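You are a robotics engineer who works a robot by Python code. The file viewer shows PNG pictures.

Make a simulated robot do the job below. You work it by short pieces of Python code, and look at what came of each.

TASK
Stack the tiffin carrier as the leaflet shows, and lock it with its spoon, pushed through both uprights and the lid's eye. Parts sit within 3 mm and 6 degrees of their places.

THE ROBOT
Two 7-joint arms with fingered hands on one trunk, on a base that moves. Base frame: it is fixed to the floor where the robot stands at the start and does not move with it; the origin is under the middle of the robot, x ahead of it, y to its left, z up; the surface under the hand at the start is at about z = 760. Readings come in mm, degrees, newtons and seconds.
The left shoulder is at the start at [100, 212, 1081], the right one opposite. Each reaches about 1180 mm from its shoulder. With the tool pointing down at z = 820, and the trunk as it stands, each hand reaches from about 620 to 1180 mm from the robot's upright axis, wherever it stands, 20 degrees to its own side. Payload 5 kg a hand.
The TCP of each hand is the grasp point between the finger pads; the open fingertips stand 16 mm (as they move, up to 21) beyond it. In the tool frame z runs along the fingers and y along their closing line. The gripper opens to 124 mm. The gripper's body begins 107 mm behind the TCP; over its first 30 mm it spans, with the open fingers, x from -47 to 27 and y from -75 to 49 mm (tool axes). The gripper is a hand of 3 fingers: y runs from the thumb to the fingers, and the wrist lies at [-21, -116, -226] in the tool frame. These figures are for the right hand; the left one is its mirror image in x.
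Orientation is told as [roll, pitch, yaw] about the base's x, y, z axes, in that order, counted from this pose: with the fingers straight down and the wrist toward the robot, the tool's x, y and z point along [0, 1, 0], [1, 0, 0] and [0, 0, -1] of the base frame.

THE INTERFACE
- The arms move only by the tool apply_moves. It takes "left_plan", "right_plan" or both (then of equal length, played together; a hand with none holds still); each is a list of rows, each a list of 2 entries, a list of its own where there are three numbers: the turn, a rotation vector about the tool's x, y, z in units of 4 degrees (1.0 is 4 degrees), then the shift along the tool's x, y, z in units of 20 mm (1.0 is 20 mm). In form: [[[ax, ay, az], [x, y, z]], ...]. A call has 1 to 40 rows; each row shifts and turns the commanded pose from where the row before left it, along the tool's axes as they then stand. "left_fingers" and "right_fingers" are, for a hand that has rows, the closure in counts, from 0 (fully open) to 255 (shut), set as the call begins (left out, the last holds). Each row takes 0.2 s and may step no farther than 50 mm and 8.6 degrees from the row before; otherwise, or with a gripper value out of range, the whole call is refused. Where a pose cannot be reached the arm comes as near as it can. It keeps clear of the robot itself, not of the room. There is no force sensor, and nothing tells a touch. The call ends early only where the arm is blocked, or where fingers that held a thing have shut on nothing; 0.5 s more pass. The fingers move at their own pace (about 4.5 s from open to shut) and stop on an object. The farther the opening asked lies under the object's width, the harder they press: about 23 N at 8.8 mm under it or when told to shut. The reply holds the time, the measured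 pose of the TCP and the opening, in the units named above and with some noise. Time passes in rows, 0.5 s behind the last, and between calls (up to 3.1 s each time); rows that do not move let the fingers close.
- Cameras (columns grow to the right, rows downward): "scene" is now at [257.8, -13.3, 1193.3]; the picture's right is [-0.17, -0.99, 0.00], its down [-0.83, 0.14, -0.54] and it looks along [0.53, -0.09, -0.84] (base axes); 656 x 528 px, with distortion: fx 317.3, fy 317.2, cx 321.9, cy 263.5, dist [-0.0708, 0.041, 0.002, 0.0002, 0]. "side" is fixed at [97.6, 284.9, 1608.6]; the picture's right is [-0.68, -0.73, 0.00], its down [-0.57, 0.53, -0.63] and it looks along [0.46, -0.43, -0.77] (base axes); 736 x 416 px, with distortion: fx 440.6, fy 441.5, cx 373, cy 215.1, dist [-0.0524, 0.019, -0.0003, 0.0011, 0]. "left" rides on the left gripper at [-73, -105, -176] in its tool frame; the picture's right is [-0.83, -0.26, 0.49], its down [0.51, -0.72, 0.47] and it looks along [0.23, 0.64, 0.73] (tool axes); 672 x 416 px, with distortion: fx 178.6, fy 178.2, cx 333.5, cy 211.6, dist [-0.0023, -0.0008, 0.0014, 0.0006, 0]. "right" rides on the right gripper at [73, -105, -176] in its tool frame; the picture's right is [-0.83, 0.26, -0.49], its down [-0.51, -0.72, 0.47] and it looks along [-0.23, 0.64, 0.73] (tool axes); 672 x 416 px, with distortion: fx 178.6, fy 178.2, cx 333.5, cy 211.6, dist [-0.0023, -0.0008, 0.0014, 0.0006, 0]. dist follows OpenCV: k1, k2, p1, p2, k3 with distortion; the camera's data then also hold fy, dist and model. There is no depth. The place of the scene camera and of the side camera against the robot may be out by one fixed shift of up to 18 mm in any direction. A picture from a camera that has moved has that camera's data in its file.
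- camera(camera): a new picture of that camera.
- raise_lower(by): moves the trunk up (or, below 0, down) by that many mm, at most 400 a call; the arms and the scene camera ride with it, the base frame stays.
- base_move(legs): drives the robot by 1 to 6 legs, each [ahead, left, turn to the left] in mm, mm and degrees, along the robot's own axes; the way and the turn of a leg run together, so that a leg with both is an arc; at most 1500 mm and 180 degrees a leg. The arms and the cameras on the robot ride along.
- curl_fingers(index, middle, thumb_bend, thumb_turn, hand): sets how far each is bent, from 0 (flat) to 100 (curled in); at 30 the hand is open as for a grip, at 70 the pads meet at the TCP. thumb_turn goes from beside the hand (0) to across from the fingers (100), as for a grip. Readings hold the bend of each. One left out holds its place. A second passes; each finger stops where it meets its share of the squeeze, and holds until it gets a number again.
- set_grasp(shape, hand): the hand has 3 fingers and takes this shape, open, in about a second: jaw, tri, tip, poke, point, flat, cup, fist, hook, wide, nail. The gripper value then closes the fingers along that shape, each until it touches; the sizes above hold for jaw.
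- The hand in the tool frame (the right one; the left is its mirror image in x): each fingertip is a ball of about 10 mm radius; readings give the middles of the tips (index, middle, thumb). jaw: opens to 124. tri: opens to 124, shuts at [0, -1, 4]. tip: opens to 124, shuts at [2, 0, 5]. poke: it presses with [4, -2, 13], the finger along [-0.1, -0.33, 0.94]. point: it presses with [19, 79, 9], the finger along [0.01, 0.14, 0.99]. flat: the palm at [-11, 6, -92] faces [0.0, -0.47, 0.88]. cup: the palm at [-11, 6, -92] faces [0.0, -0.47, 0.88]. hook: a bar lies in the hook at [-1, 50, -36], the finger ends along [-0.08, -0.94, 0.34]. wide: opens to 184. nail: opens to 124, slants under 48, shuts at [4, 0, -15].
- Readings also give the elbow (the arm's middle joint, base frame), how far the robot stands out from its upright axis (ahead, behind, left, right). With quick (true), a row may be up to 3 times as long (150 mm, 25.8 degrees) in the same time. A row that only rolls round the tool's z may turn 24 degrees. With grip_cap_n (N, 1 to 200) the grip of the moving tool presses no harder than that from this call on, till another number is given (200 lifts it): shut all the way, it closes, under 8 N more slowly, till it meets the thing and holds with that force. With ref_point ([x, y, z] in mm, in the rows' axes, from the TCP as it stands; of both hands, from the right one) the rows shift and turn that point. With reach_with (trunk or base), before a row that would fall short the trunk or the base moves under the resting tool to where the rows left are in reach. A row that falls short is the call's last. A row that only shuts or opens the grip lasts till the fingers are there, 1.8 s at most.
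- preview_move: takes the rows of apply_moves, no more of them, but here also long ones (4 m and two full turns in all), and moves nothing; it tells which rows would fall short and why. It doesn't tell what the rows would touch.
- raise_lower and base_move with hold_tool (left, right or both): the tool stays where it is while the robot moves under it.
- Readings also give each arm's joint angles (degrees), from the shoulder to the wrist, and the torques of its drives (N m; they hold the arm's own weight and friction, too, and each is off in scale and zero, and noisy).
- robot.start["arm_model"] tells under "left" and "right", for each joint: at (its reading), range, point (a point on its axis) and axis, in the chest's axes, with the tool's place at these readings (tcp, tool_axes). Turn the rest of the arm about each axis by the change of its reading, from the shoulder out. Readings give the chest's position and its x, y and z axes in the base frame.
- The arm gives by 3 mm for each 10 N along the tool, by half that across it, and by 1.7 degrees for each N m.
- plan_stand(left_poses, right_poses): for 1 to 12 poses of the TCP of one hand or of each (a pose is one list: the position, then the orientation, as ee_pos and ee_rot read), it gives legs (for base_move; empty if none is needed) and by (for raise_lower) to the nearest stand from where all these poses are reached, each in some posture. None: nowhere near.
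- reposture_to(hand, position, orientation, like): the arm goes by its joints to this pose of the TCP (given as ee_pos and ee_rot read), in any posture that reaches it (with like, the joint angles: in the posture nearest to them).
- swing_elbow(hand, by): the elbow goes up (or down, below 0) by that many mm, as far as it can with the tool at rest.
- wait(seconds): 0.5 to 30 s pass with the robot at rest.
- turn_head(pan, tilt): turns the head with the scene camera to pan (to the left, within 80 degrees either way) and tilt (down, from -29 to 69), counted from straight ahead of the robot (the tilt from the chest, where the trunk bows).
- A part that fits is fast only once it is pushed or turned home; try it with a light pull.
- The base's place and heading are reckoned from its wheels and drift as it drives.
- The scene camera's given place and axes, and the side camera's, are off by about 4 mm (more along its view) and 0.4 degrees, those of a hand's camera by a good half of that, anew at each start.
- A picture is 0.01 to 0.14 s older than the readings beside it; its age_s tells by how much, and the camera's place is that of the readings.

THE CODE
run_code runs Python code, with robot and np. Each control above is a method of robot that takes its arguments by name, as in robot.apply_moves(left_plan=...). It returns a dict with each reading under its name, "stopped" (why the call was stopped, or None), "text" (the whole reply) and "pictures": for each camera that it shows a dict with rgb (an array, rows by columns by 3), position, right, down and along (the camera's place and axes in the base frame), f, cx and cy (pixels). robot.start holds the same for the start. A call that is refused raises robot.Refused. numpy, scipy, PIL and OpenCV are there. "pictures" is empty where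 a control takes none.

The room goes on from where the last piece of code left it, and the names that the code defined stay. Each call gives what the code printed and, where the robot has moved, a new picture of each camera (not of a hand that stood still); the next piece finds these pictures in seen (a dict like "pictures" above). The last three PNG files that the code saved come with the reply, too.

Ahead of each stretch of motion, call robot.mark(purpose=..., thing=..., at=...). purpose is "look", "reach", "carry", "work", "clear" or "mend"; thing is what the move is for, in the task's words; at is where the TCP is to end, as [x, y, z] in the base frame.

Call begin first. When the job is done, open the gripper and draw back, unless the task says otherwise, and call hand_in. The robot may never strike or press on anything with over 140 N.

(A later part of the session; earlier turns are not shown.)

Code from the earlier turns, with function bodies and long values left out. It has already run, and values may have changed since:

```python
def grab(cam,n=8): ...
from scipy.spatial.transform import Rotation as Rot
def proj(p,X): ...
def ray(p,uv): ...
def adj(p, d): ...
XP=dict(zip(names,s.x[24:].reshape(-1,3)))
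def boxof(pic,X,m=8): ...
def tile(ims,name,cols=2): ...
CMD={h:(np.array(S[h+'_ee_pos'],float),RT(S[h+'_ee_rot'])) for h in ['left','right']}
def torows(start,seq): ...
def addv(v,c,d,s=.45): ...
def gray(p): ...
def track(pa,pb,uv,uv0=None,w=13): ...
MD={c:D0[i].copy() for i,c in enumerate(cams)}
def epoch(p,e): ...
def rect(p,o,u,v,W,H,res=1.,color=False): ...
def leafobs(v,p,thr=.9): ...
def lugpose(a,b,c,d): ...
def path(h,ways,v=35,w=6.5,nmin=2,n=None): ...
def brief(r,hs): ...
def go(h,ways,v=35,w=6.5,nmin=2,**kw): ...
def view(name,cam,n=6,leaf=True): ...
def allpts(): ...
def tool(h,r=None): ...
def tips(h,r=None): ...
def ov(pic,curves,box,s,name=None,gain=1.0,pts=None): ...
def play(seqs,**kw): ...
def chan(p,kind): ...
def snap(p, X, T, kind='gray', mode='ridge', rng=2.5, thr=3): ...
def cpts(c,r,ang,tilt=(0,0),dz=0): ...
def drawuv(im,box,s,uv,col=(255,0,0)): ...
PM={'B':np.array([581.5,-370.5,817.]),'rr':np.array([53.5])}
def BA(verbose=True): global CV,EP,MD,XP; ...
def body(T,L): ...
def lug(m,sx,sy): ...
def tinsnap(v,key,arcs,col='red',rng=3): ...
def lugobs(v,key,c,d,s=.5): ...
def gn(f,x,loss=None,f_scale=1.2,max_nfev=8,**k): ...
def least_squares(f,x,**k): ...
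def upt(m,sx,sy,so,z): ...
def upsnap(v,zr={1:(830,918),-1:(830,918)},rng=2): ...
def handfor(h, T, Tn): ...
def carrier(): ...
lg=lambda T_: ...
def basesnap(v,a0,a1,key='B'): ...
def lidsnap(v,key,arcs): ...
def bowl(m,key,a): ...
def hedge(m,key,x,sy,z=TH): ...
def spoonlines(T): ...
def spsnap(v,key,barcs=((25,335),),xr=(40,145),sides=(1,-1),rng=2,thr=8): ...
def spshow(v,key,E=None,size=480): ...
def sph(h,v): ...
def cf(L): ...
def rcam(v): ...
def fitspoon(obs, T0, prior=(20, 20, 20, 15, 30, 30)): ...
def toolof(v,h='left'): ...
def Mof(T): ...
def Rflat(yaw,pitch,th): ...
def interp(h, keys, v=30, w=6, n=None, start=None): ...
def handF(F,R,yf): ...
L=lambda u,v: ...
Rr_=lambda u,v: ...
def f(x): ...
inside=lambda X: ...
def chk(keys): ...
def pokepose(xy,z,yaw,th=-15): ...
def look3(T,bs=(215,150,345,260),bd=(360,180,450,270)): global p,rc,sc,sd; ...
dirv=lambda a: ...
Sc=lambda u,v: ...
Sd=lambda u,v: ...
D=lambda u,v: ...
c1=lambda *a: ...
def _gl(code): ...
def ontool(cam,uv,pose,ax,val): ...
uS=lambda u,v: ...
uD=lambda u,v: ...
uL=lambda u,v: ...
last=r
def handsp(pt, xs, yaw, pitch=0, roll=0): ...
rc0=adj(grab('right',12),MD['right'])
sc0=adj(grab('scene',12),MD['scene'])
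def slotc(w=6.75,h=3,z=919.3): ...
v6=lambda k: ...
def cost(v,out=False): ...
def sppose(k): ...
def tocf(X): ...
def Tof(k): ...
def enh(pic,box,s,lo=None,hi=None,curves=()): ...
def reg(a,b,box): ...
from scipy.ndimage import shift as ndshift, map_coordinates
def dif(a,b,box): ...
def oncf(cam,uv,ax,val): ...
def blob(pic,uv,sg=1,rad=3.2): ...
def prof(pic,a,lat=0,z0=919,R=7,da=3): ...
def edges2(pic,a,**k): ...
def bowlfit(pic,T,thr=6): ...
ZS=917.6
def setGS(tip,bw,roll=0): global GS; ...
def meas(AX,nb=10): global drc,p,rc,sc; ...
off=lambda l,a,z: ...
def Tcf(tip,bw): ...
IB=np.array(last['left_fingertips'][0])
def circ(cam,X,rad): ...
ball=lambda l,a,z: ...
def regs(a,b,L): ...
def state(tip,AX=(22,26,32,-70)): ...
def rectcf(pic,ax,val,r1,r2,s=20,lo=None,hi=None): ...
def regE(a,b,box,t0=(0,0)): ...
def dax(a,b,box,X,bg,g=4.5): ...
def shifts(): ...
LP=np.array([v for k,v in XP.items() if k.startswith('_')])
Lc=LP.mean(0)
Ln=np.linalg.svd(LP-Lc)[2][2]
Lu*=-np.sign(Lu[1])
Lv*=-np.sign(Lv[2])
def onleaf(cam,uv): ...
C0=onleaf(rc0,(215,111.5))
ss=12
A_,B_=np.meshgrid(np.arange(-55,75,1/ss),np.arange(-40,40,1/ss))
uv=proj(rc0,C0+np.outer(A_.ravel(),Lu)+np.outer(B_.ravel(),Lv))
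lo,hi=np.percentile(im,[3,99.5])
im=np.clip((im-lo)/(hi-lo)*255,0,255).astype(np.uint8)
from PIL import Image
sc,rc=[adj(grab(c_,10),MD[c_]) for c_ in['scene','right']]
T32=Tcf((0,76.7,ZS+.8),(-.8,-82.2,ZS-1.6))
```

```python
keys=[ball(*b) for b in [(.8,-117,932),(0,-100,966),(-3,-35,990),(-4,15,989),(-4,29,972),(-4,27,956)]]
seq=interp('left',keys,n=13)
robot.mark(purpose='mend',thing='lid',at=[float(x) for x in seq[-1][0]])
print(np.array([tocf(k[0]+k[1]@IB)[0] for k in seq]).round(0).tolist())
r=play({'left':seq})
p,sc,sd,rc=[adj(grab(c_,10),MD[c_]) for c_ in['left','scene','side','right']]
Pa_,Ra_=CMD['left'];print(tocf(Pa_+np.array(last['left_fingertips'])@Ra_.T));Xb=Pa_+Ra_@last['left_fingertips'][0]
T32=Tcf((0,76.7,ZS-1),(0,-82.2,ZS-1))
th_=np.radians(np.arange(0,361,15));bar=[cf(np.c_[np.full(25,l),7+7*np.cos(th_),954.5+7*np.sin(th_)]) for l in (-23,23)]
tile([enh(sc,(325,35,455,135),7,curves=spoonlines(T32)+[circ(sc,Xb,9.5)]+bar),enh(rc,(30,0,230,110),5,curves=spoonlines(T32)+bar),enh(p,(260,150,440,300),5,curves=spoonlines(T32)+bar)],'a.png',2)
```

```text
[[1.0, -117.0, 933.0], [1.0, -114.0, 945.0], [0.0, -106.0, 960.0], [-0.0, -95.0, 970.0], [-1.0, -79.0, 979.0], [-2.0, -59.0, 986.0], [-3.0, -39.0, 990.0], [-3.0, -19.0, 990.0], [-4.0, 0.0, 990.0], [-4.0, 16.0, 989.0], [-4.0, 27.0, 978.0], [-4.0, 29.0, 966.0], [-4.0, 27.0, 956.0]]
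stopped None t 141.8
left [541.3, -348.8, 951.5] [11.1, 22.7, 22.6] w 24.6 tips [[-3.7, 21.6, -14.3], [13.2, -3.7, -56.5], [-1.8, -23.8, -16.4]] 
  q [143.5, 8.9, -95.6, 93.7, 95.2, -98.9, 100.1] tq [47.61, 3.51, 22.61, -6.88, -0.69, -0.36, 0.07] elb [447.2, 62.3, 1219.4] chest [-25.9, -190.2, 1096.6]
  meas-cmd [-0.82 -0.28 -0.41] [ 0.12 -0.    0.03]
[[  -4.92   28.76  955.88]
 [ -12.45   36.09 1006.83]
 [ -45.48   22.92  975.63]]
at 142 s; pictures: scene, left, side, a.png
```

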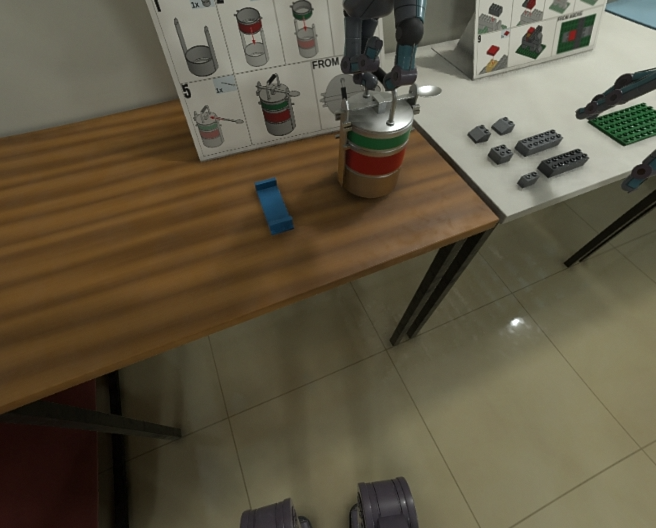

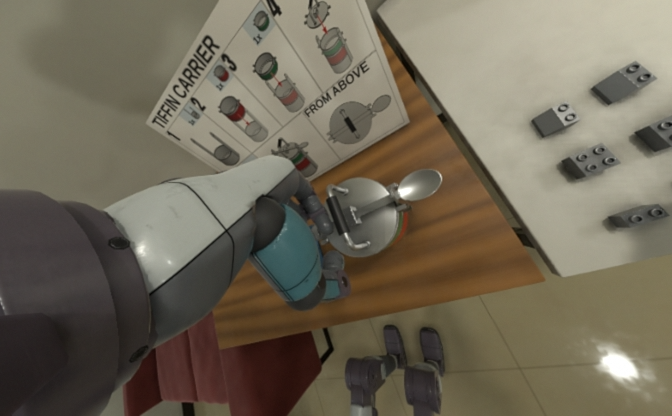

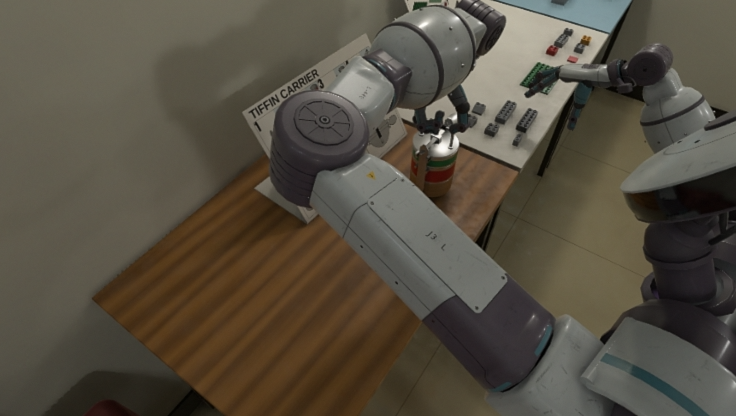

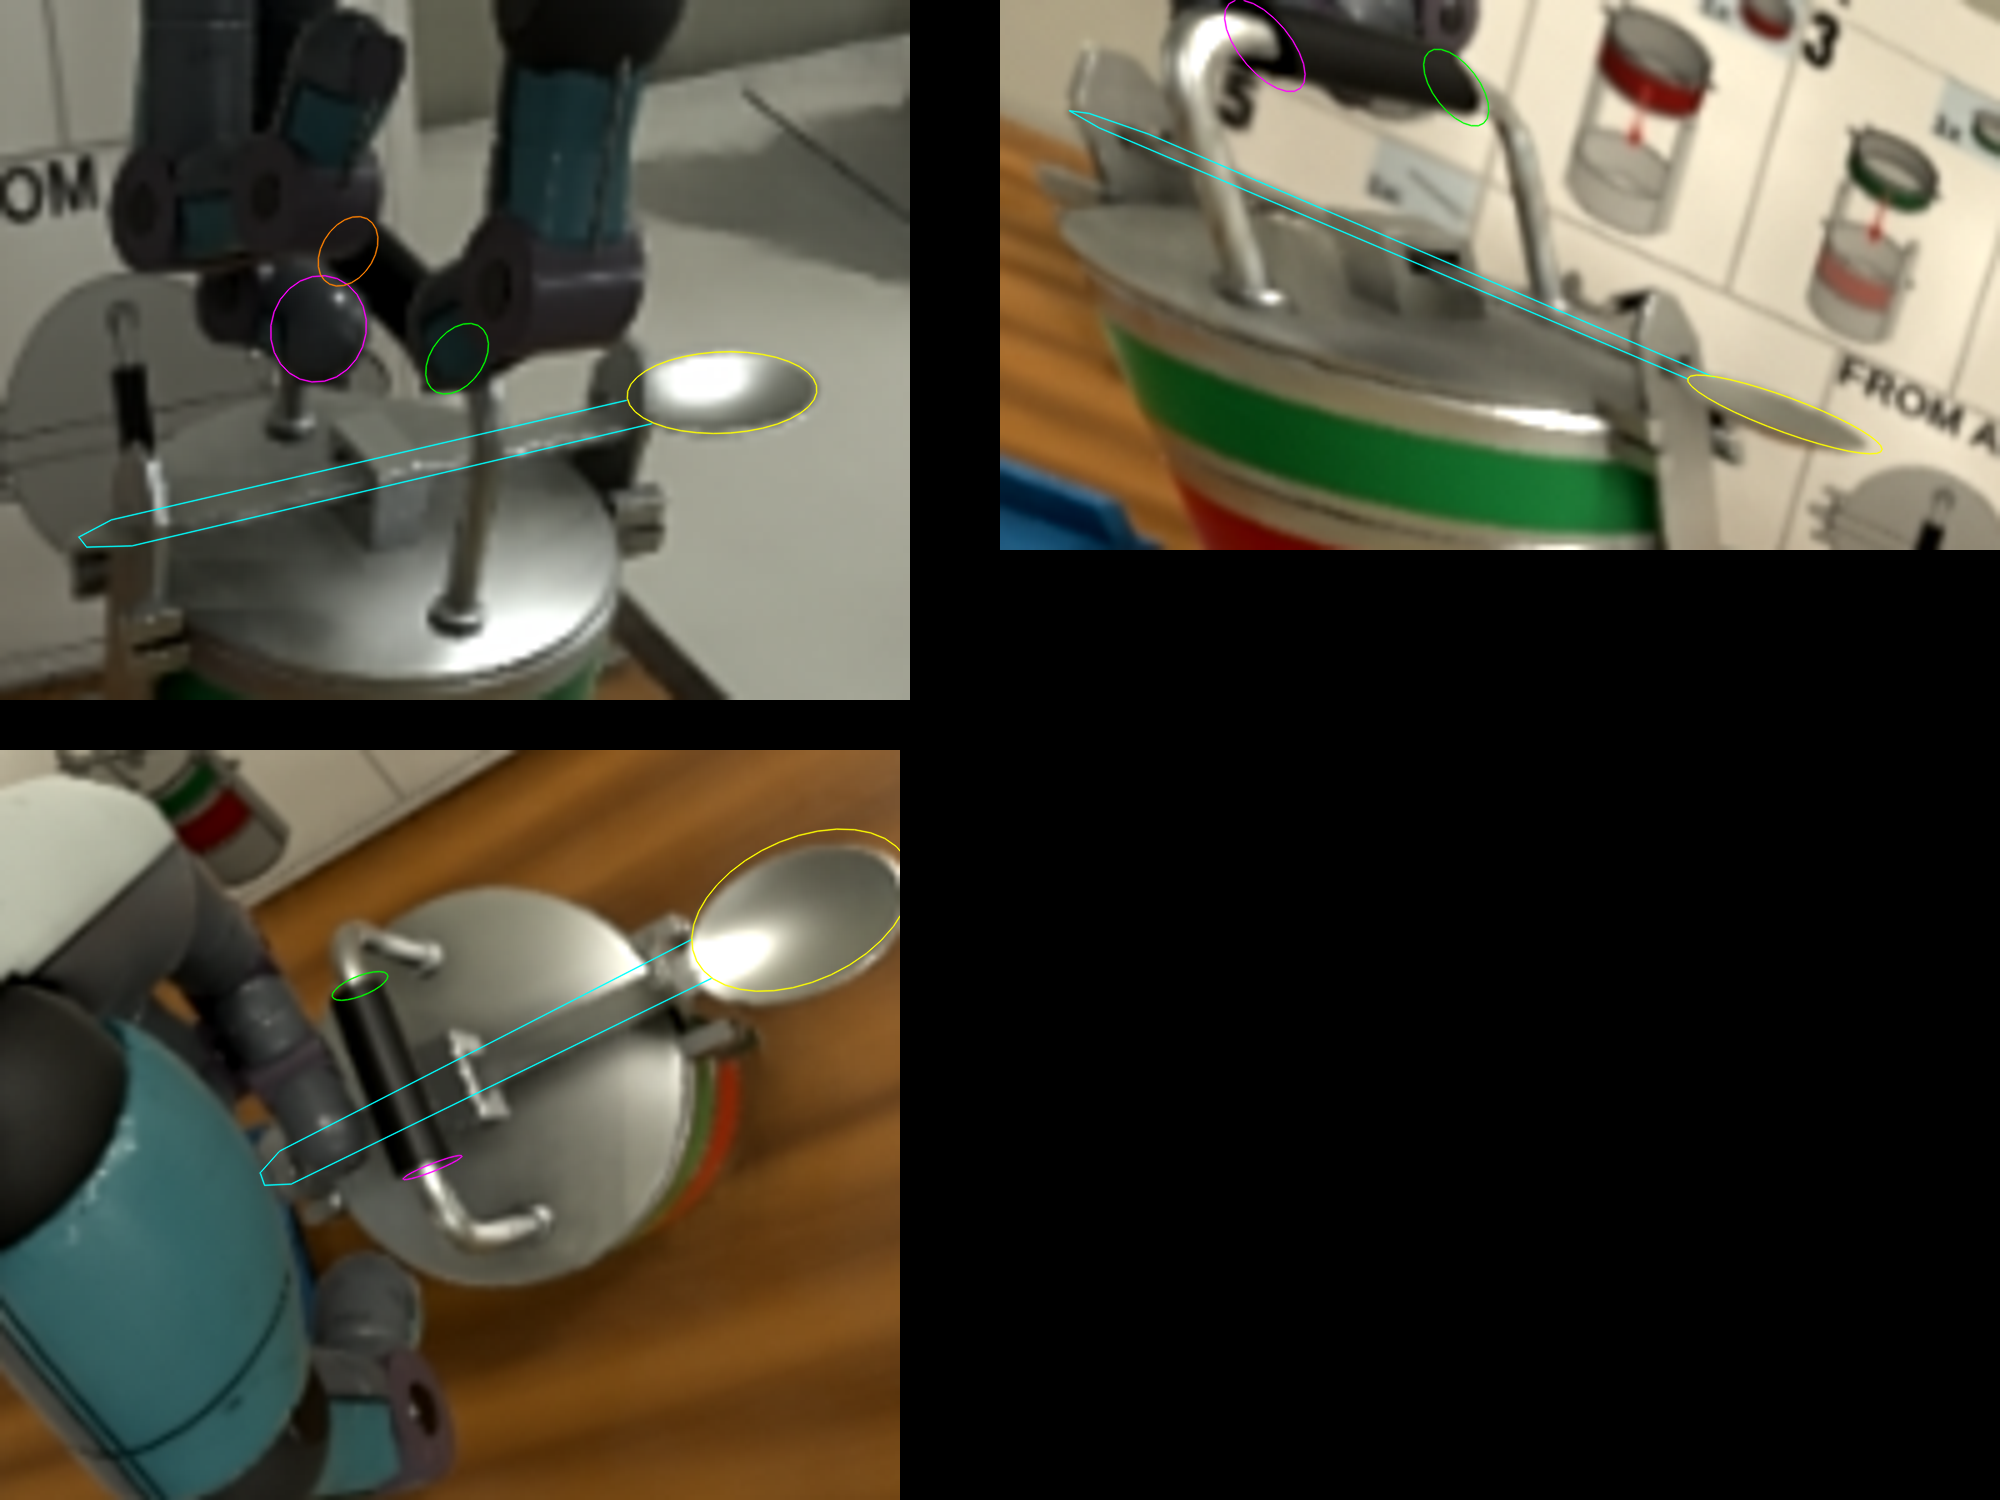

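```python
print(tocf(p['position']))
tile([np.array(rectcf(p,2,955,(-40,40),(42,-10),11)),np.array(rectcf(p,2,917.5,(-40,40),(-40,-112),11))],'a.png',2)
pP,rcP,scP=p,rc,sc
```

```text
[[ -47.29  -75.49 1135.59]]
at 142 s; pictures: a.png
```

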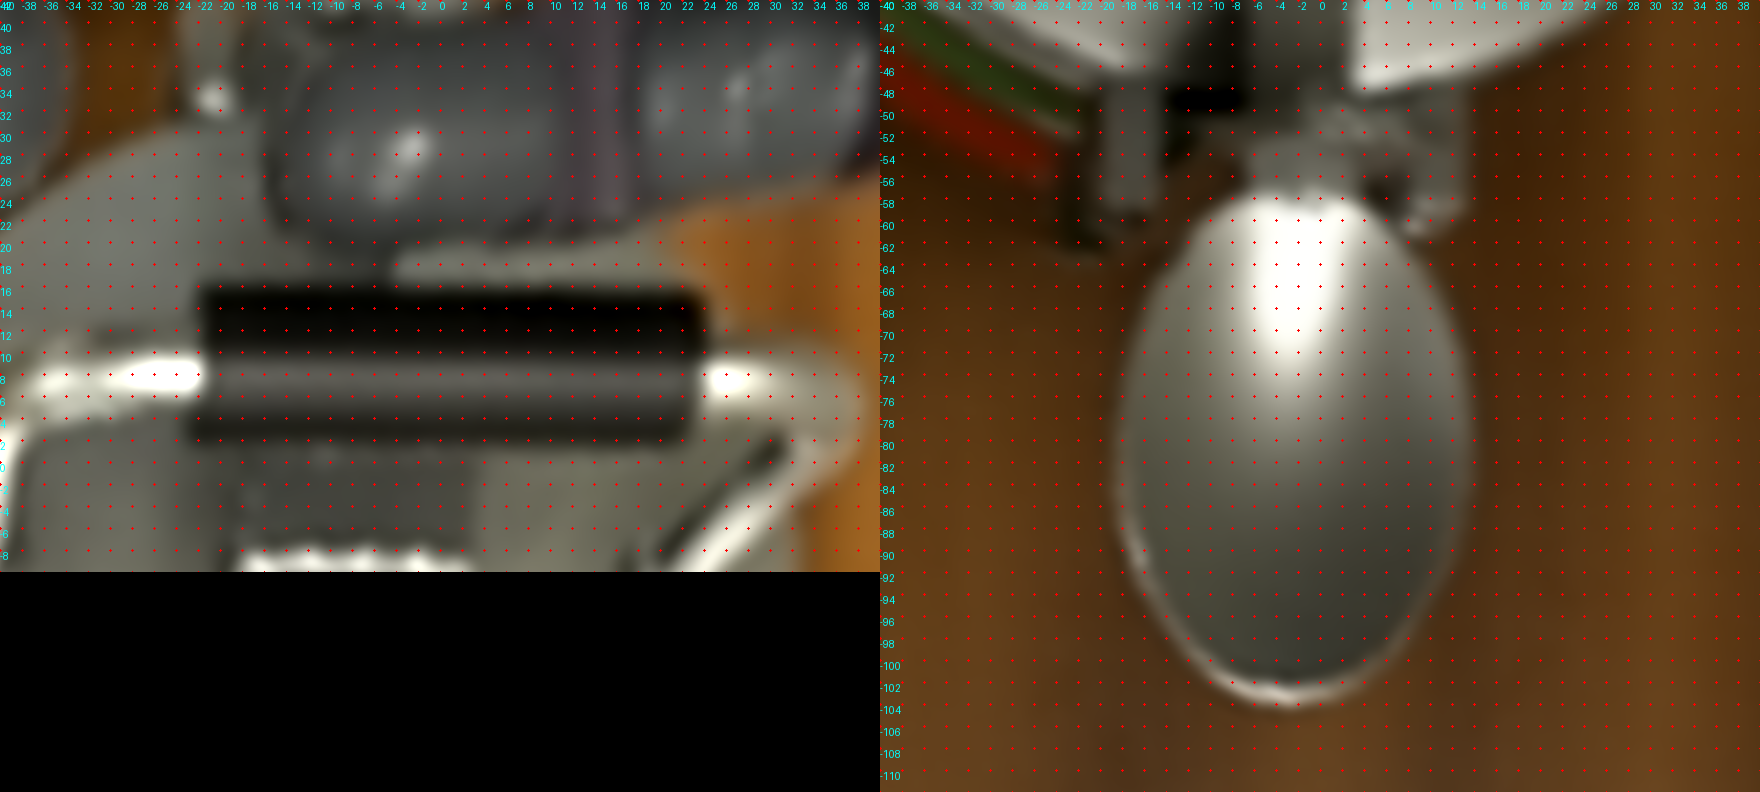

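```python
seq=[ball(-4,a,955.3) for a in (24,21.8,20.3)]
robot.mark(purpose='mend',thing='lid',at=[float(x) for x in seq[-1][0]])
r=play({'left':seq})
p,sc,rc=[adj(grab(c_,10),MD[c_]) for c_ in['left','scene','right']]
def rel(a,b,a2,b2):
    bg=regE(a,b,(180,5,285,70))[0]
    for nm,bx,X,g in [('base',(95,140,185,177),(-45,-25,775),0),('red',(72,85,165,140),(-50,-15,840),0),('green',(56,68,160,110),(-50,-15,885),0),('leg',(64,14,90,66),(-33,7,925),-1),('leg2',(126,22,146,62),(33,7,925),-1),('bowl',(178,72,212,95),(0,-90,917),0)]: print(nm,dax(a,b,bx,X,bg,g),end=' | ')
    print();bg=regE(a2,b2,(200,40,320,160))[0]
    for nm,bx,X,g in [('base',(338,175,405,200),(-45,20,775),0),('red',(347,148,412,175),(-45,20,840),0),('green',(350,135,416,152),(-45,20,885),0),('leg',(383,102,399,128),(-33,7,915),-1),('eye',(370,94,388,116),(0,7,915),-1),('bowl',(422,80,446,101),(0,-90,917),0)]: print(nm,dax(a2,b2,bx,X,bg,g),end=' | ')
rel(rcP,rc,scP,sc)
tile([np.array(rectcf(p,2,955,(-40,40),(42,-10),11)),np.array(rectcf(p,2,917.5,(-40,40),(-40,-112),11))],'a.png',2)
```

```text
stopped None t 142.8
left [544.2, -353.6, 951.2] [11.1, 22.7, 22.6] w 24.6 tips [[-3.7, 21.6, -14.3], [13.2, -3.7, -56.5], [-1.8, -23.8, -16.4]] 
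  q [143.3, 8.1, -95.5, 92.7, 95.0, -99.0, 100.0] tq [47.23, 2.9, 23.2, -6.65, -0.92, -0.33, -0.06] elb [451.6, 50.2, 1220.4] chest [-26.0, -190.3, 1096.6]
  meas-cmd [ 0.65  1.46 -0.01] [ 0.12 -0.    0.03]
base [0.02 0.07 0.98] | red [-0.16 -0.    0.99] | green [-0.22  0.01  0.97] | leg [-2.12 -0.19  0.74] | leg2 [-1.41  0.32  0.82] | bowl [-0.06 -0.02  0.99] | 
base [0.18 0.06 0.98] | red [ 0.01 -0.03  0.99] | green [-0.12  0.    0.99] | leg [-1.95  0.14  0.96] | eye [-1.65  0.01  0.97] | bowl [ 0.23 -0.08  0.99] |
at 143 s; pictures: scene, left, side, a.png
```

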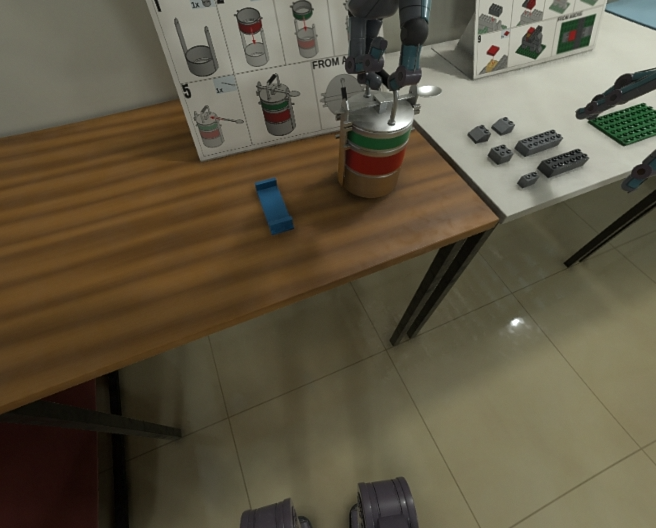

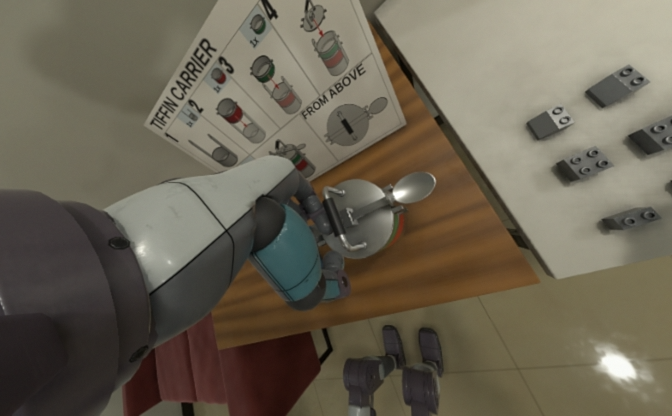

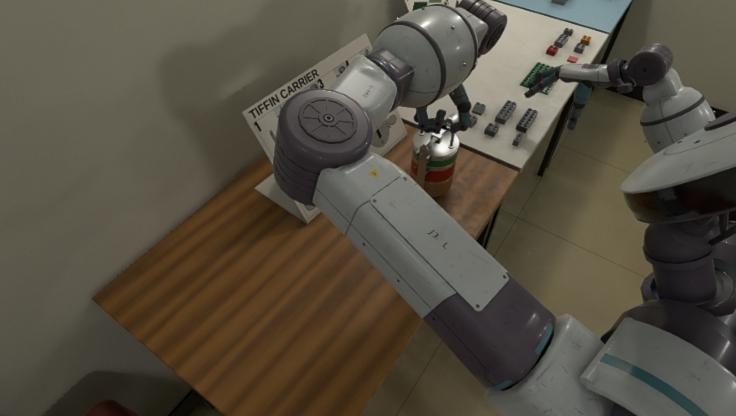

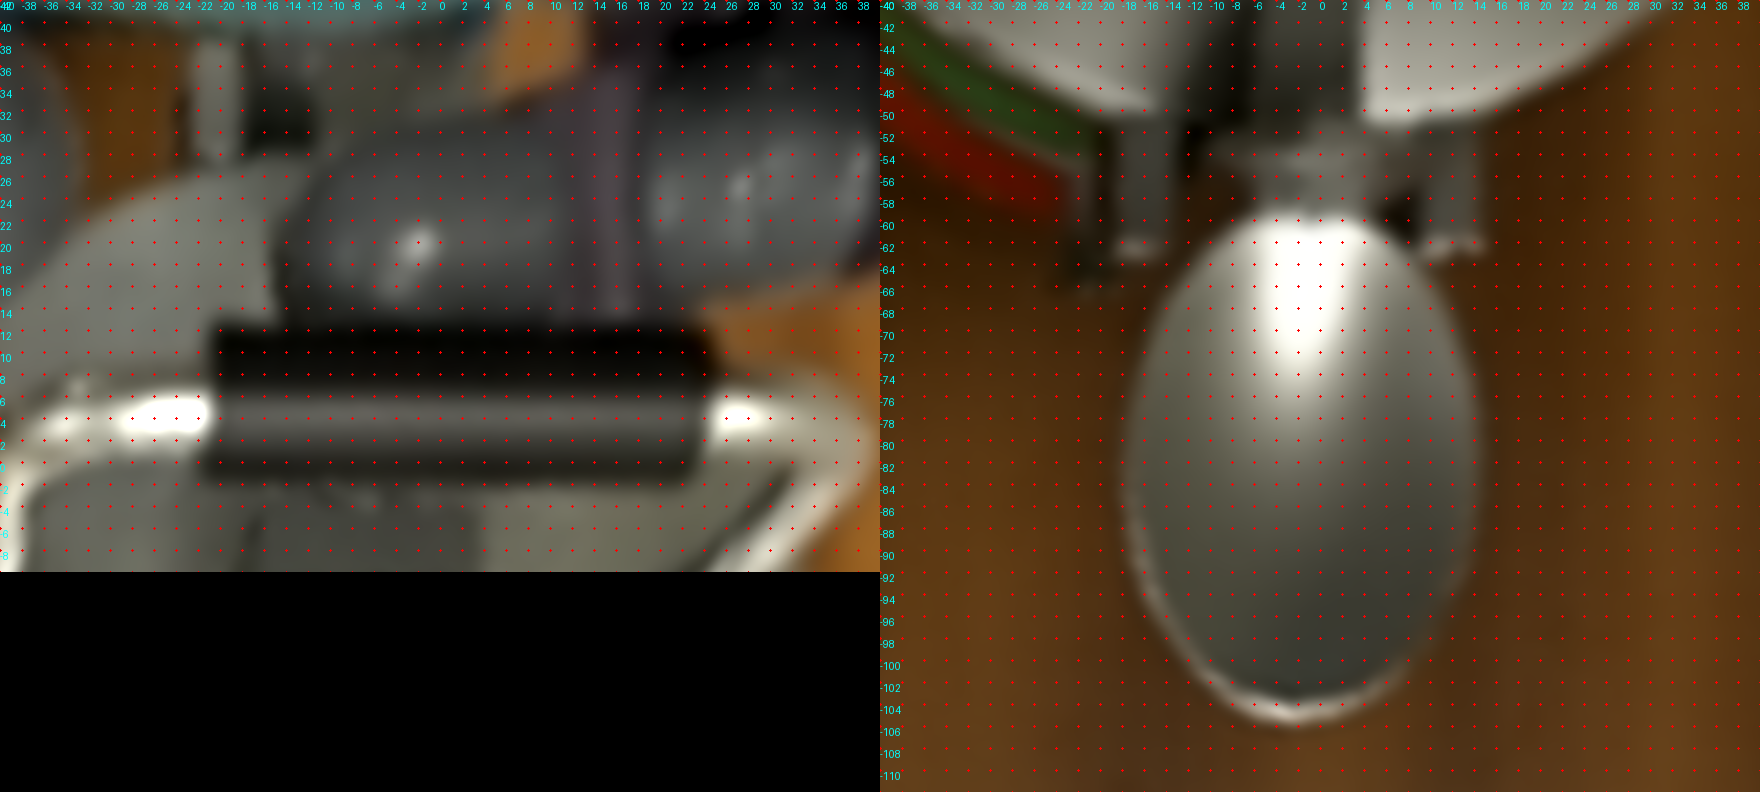

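```python
keys=[ball(*b) for b in [(-4,28,965),(-8,55,1003),(-45,200,1012)]]
seq=interp('left',keys,n=14)
pv=robot.preview_move(left_plan=torows(CMD['left'],seq))['text'];print(pv)
assert 'every row is in reach' in pv
robot.mark(purpose='clear',thing='tiffin carrier',at=[float(x) for x in seq[-1][0]])
r=play({'left':seq},left_fingers=0)
p,sc,sd,rc=[adj(grab(c_,10),MD[c_]) for c_ in['left','scene','side','right']]
shifts()
tile([enh(sc,(320,55,455,205),6),enh(rc,(30,0,230,185),4),enh(p,boxof(p,cf([[-70,-110,910],[70,-110,910],[70,95,910],[-70,95,910]]),8),6),enh(sd,(395,100,475,200),8)],'a.png',2)
```

```text
every row is in reach
left fingertips at the last pose, as now bent (base frame): [[491.0, -184.0, 1011.0], [482.0, -178.0, 1063.0], [453.0, -198.0, 1030.0]]
stopped None t 146.0
left [465.1, -186.9, 1007.6] [10.8, 22.6, 22.6] w 109.9 tips [[0.3, 70.2, 3.5], [13.2, -3.7, -56.5], [0.2, -72.4, 2.2]] 
  q [148.1, 29.4, -91.5, 115.9, 100.0, -103.1, 102.3] tq [39.39, -5.75, 19.61, -8.87, -0.79, -0.33, -0.04] elb [393.4, 222.1, 1246.3] chest [-26.1, -189.7, 1096.1]
  meas-cmd [-0.05  1.35 -0.31] [-0.18 -0.1   0.03]
right bg [0.03 0.01]
base [ 5.01 -0.35  0.96] | red [ 5.22 -0.1   0.95] | green [ 4.77 -0.14  0.94] | near up [ 5.82 -0.32  0.96] | far up [4.54 0.45 0.76] | bar [ 4.42 -0.01  0.8 ] | leg [ 6.59 -0.1   0.69] | 
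scene bg [-0.1   0.12]
base [ 4.94 -0.18  0.95] | red [ 4.63 -0.22  0.97] | green [ 4.49 -0.26  0.96] | near up [ 4.11 -1.14  0.93] | far up [4.85 0.4  0.94] | bar [ 4.94 -0.76  0.93] |
at 147 s; pictures: scene, left, side
```

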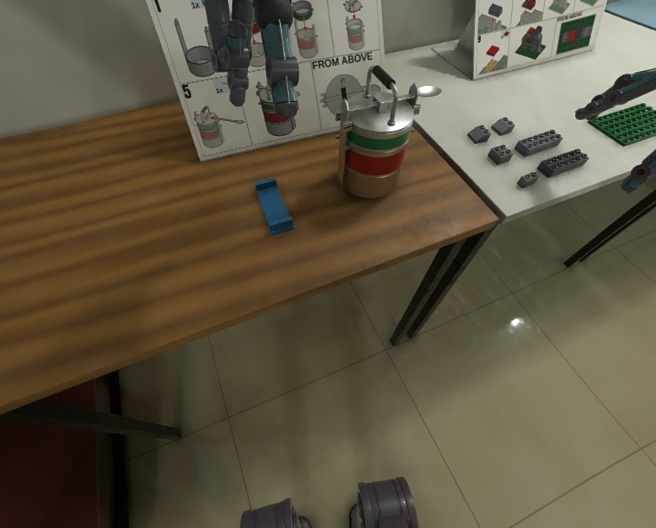

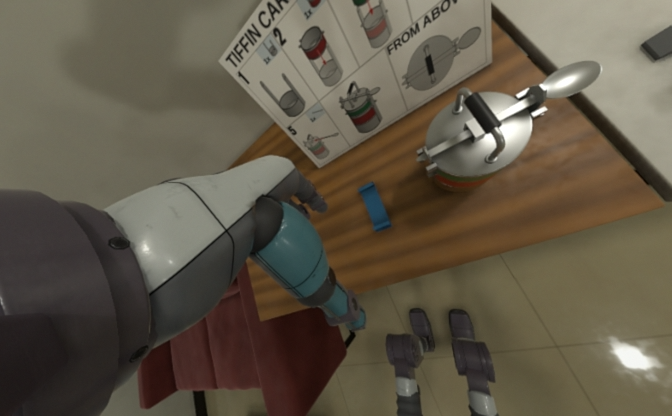

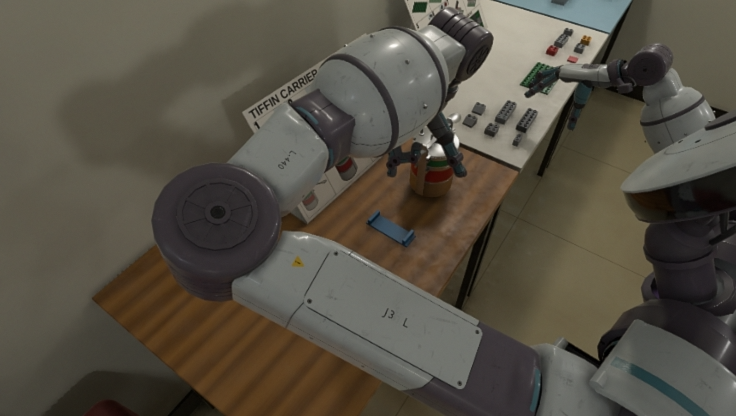

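```python
print(tocf(p['position']))
tile([np.array(rectcf(p,2,917.8,(-26,26),(92,-116),8)).transpose(1,0,2),enh(p,(400,45,615,200),5)],'a.png',1)
tile([enh(sc,(320,55,455,205),5),enh(rc,(30,0,230,185),4)],'b.png',2)
Tn=Tcf((-.5,76.7,ZS-1),(-1.5,-82.2,ZS-1));ob=[]
for q_,ang in ((sc,np.arange(50,311,12.)),(p,np.arange(30,331,12.))):
    m=dict(PM);m['_']=Tn;X,Tg=bowl(m,'_',ang);e=snap(q_,X,Tg,'gray','edge',2.5,6);ob+=[(q_,'bowl',u) for u in e[:,1:3]]
Tf,res,sg=fitspoon(ob,Tn,(5,5,1,5,10,.5));print(tocf(Tf[:3]),Rot.from_matrix(Mof(Tf)).as_euler('ZYX',degrees=True),np.abs(res).mean())
```

```text
[[ -88.24   97.53 1191.37]]
[[ -2.55 -80.78 917.98]] [102.59  -1.42   1.77] 0.31476029936409056
at 147 s; pictures: a.png, b.png
```

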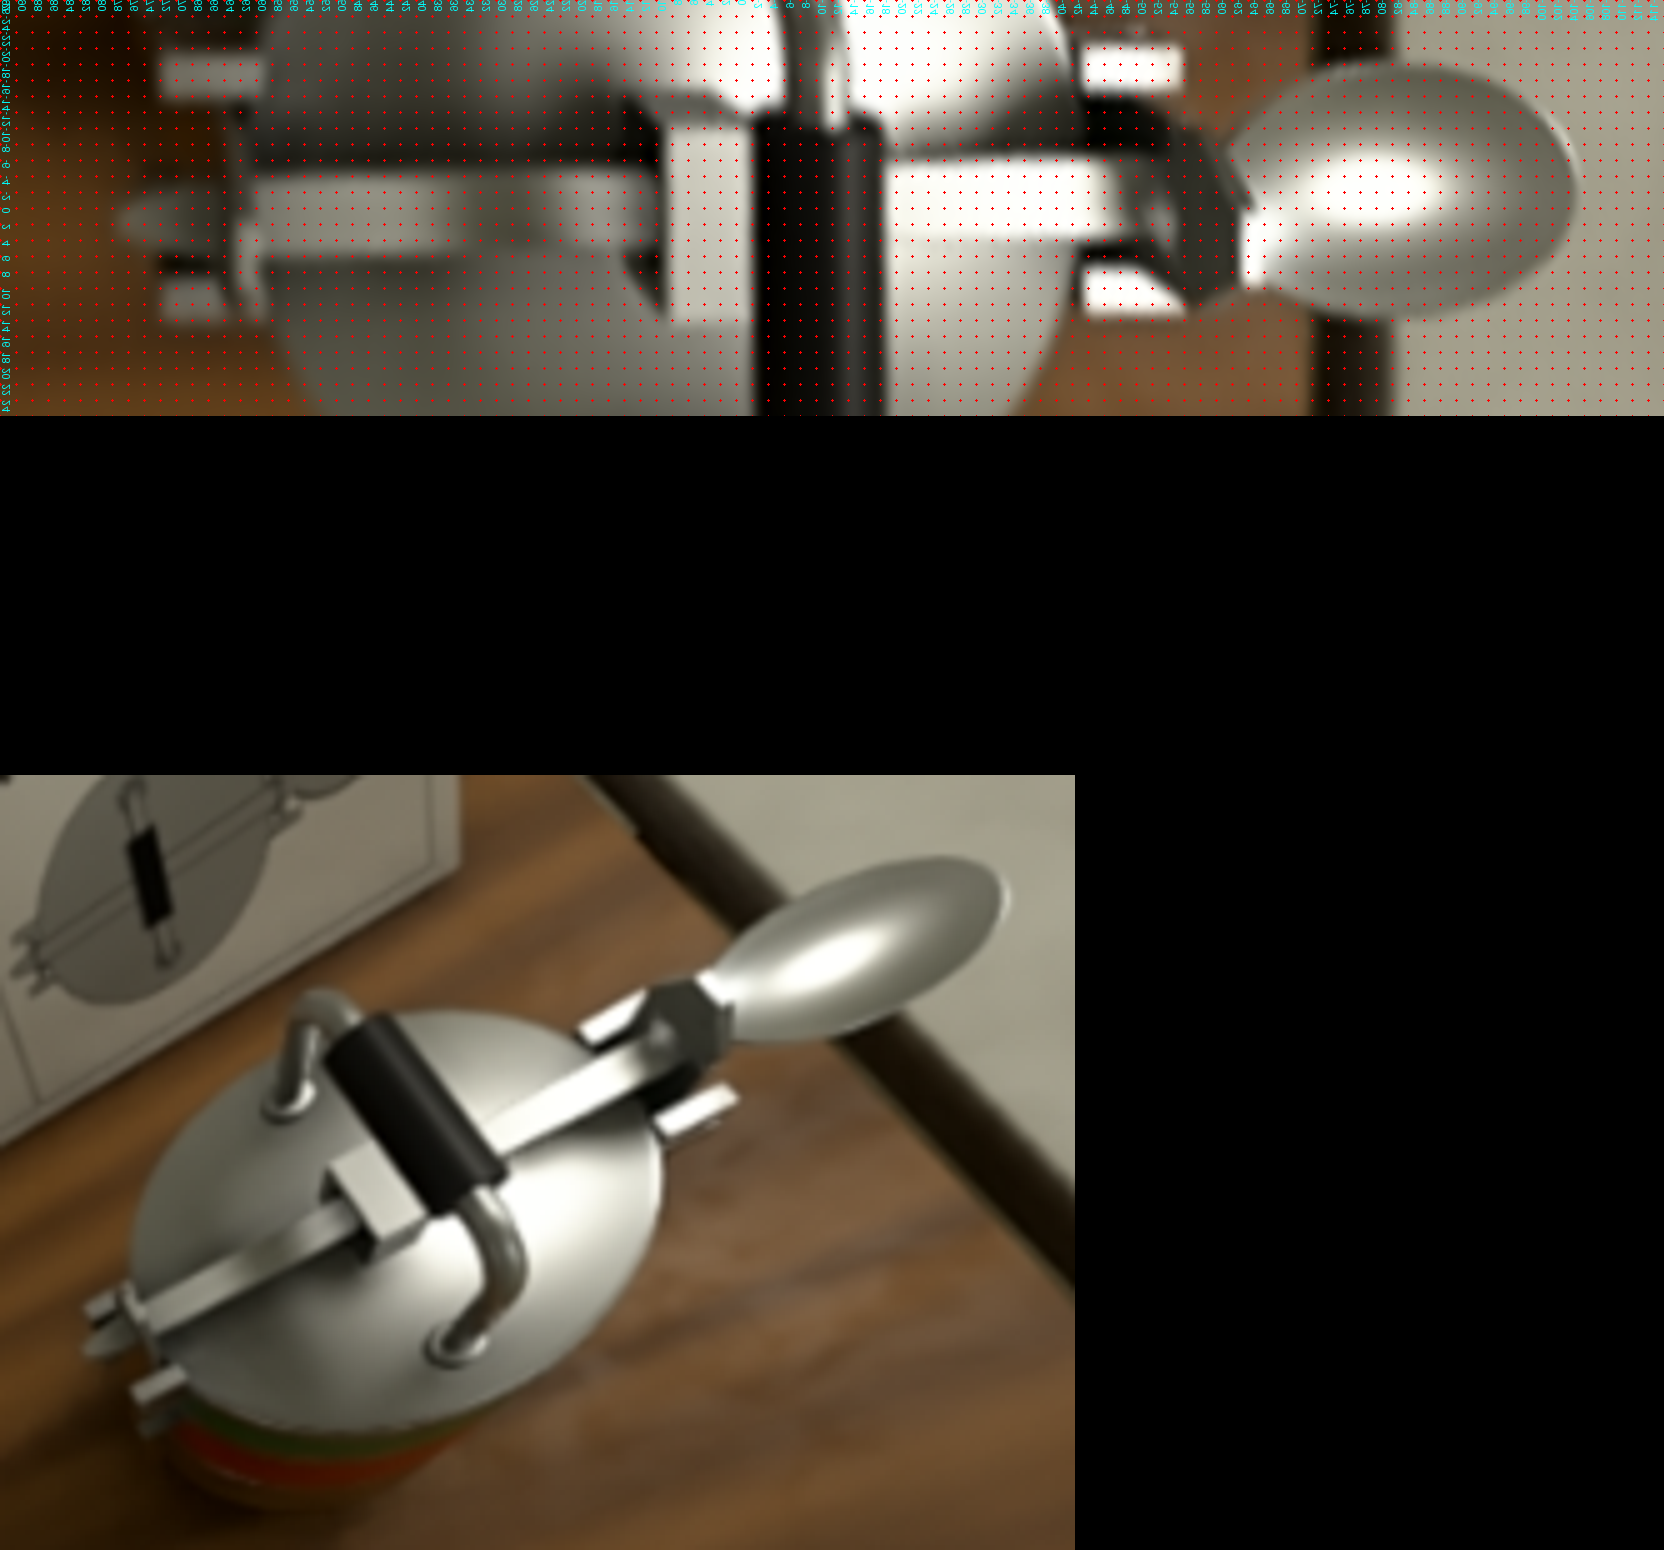

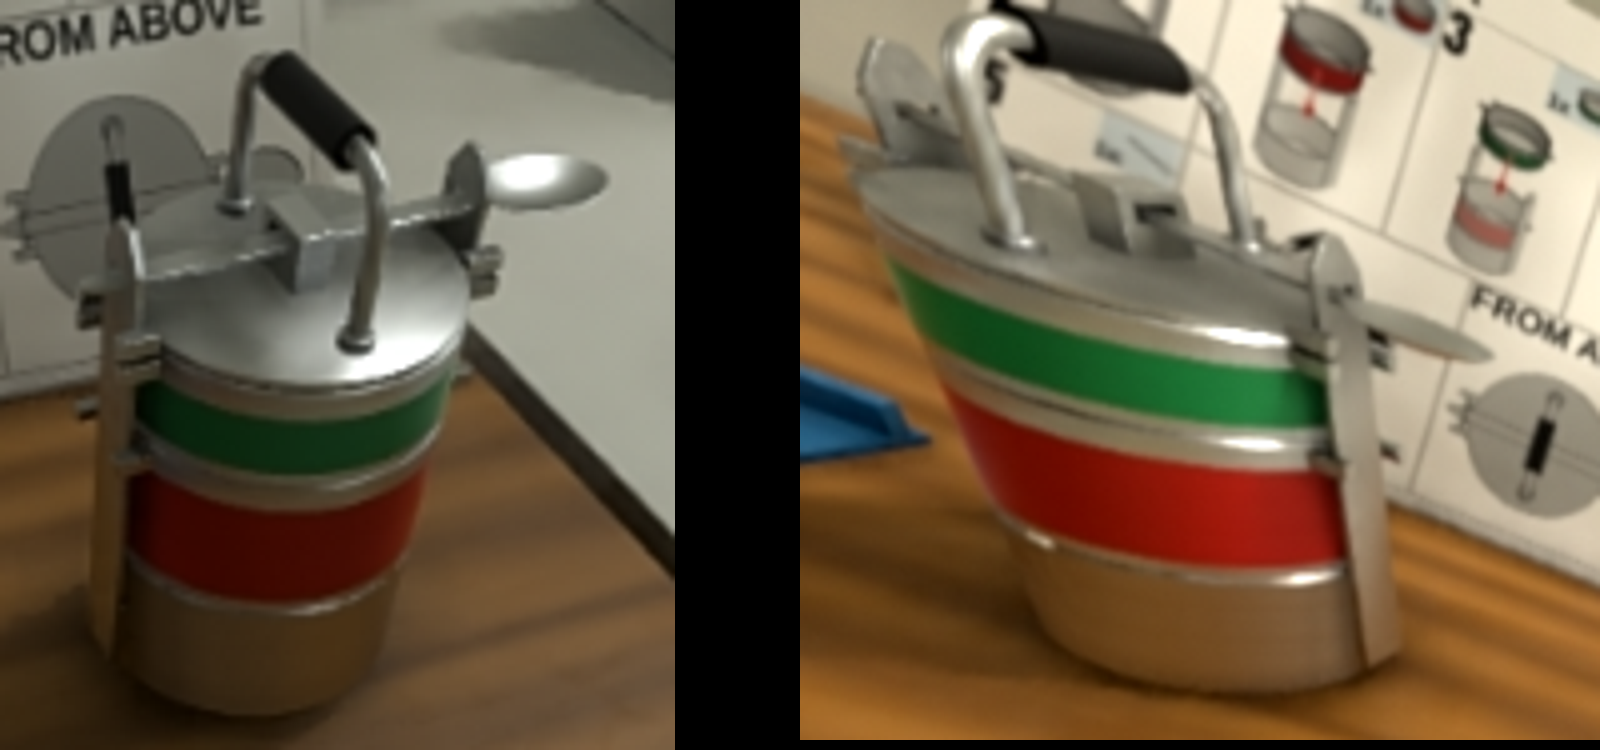

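Request:
hand_in()

```text
Handed in.
```

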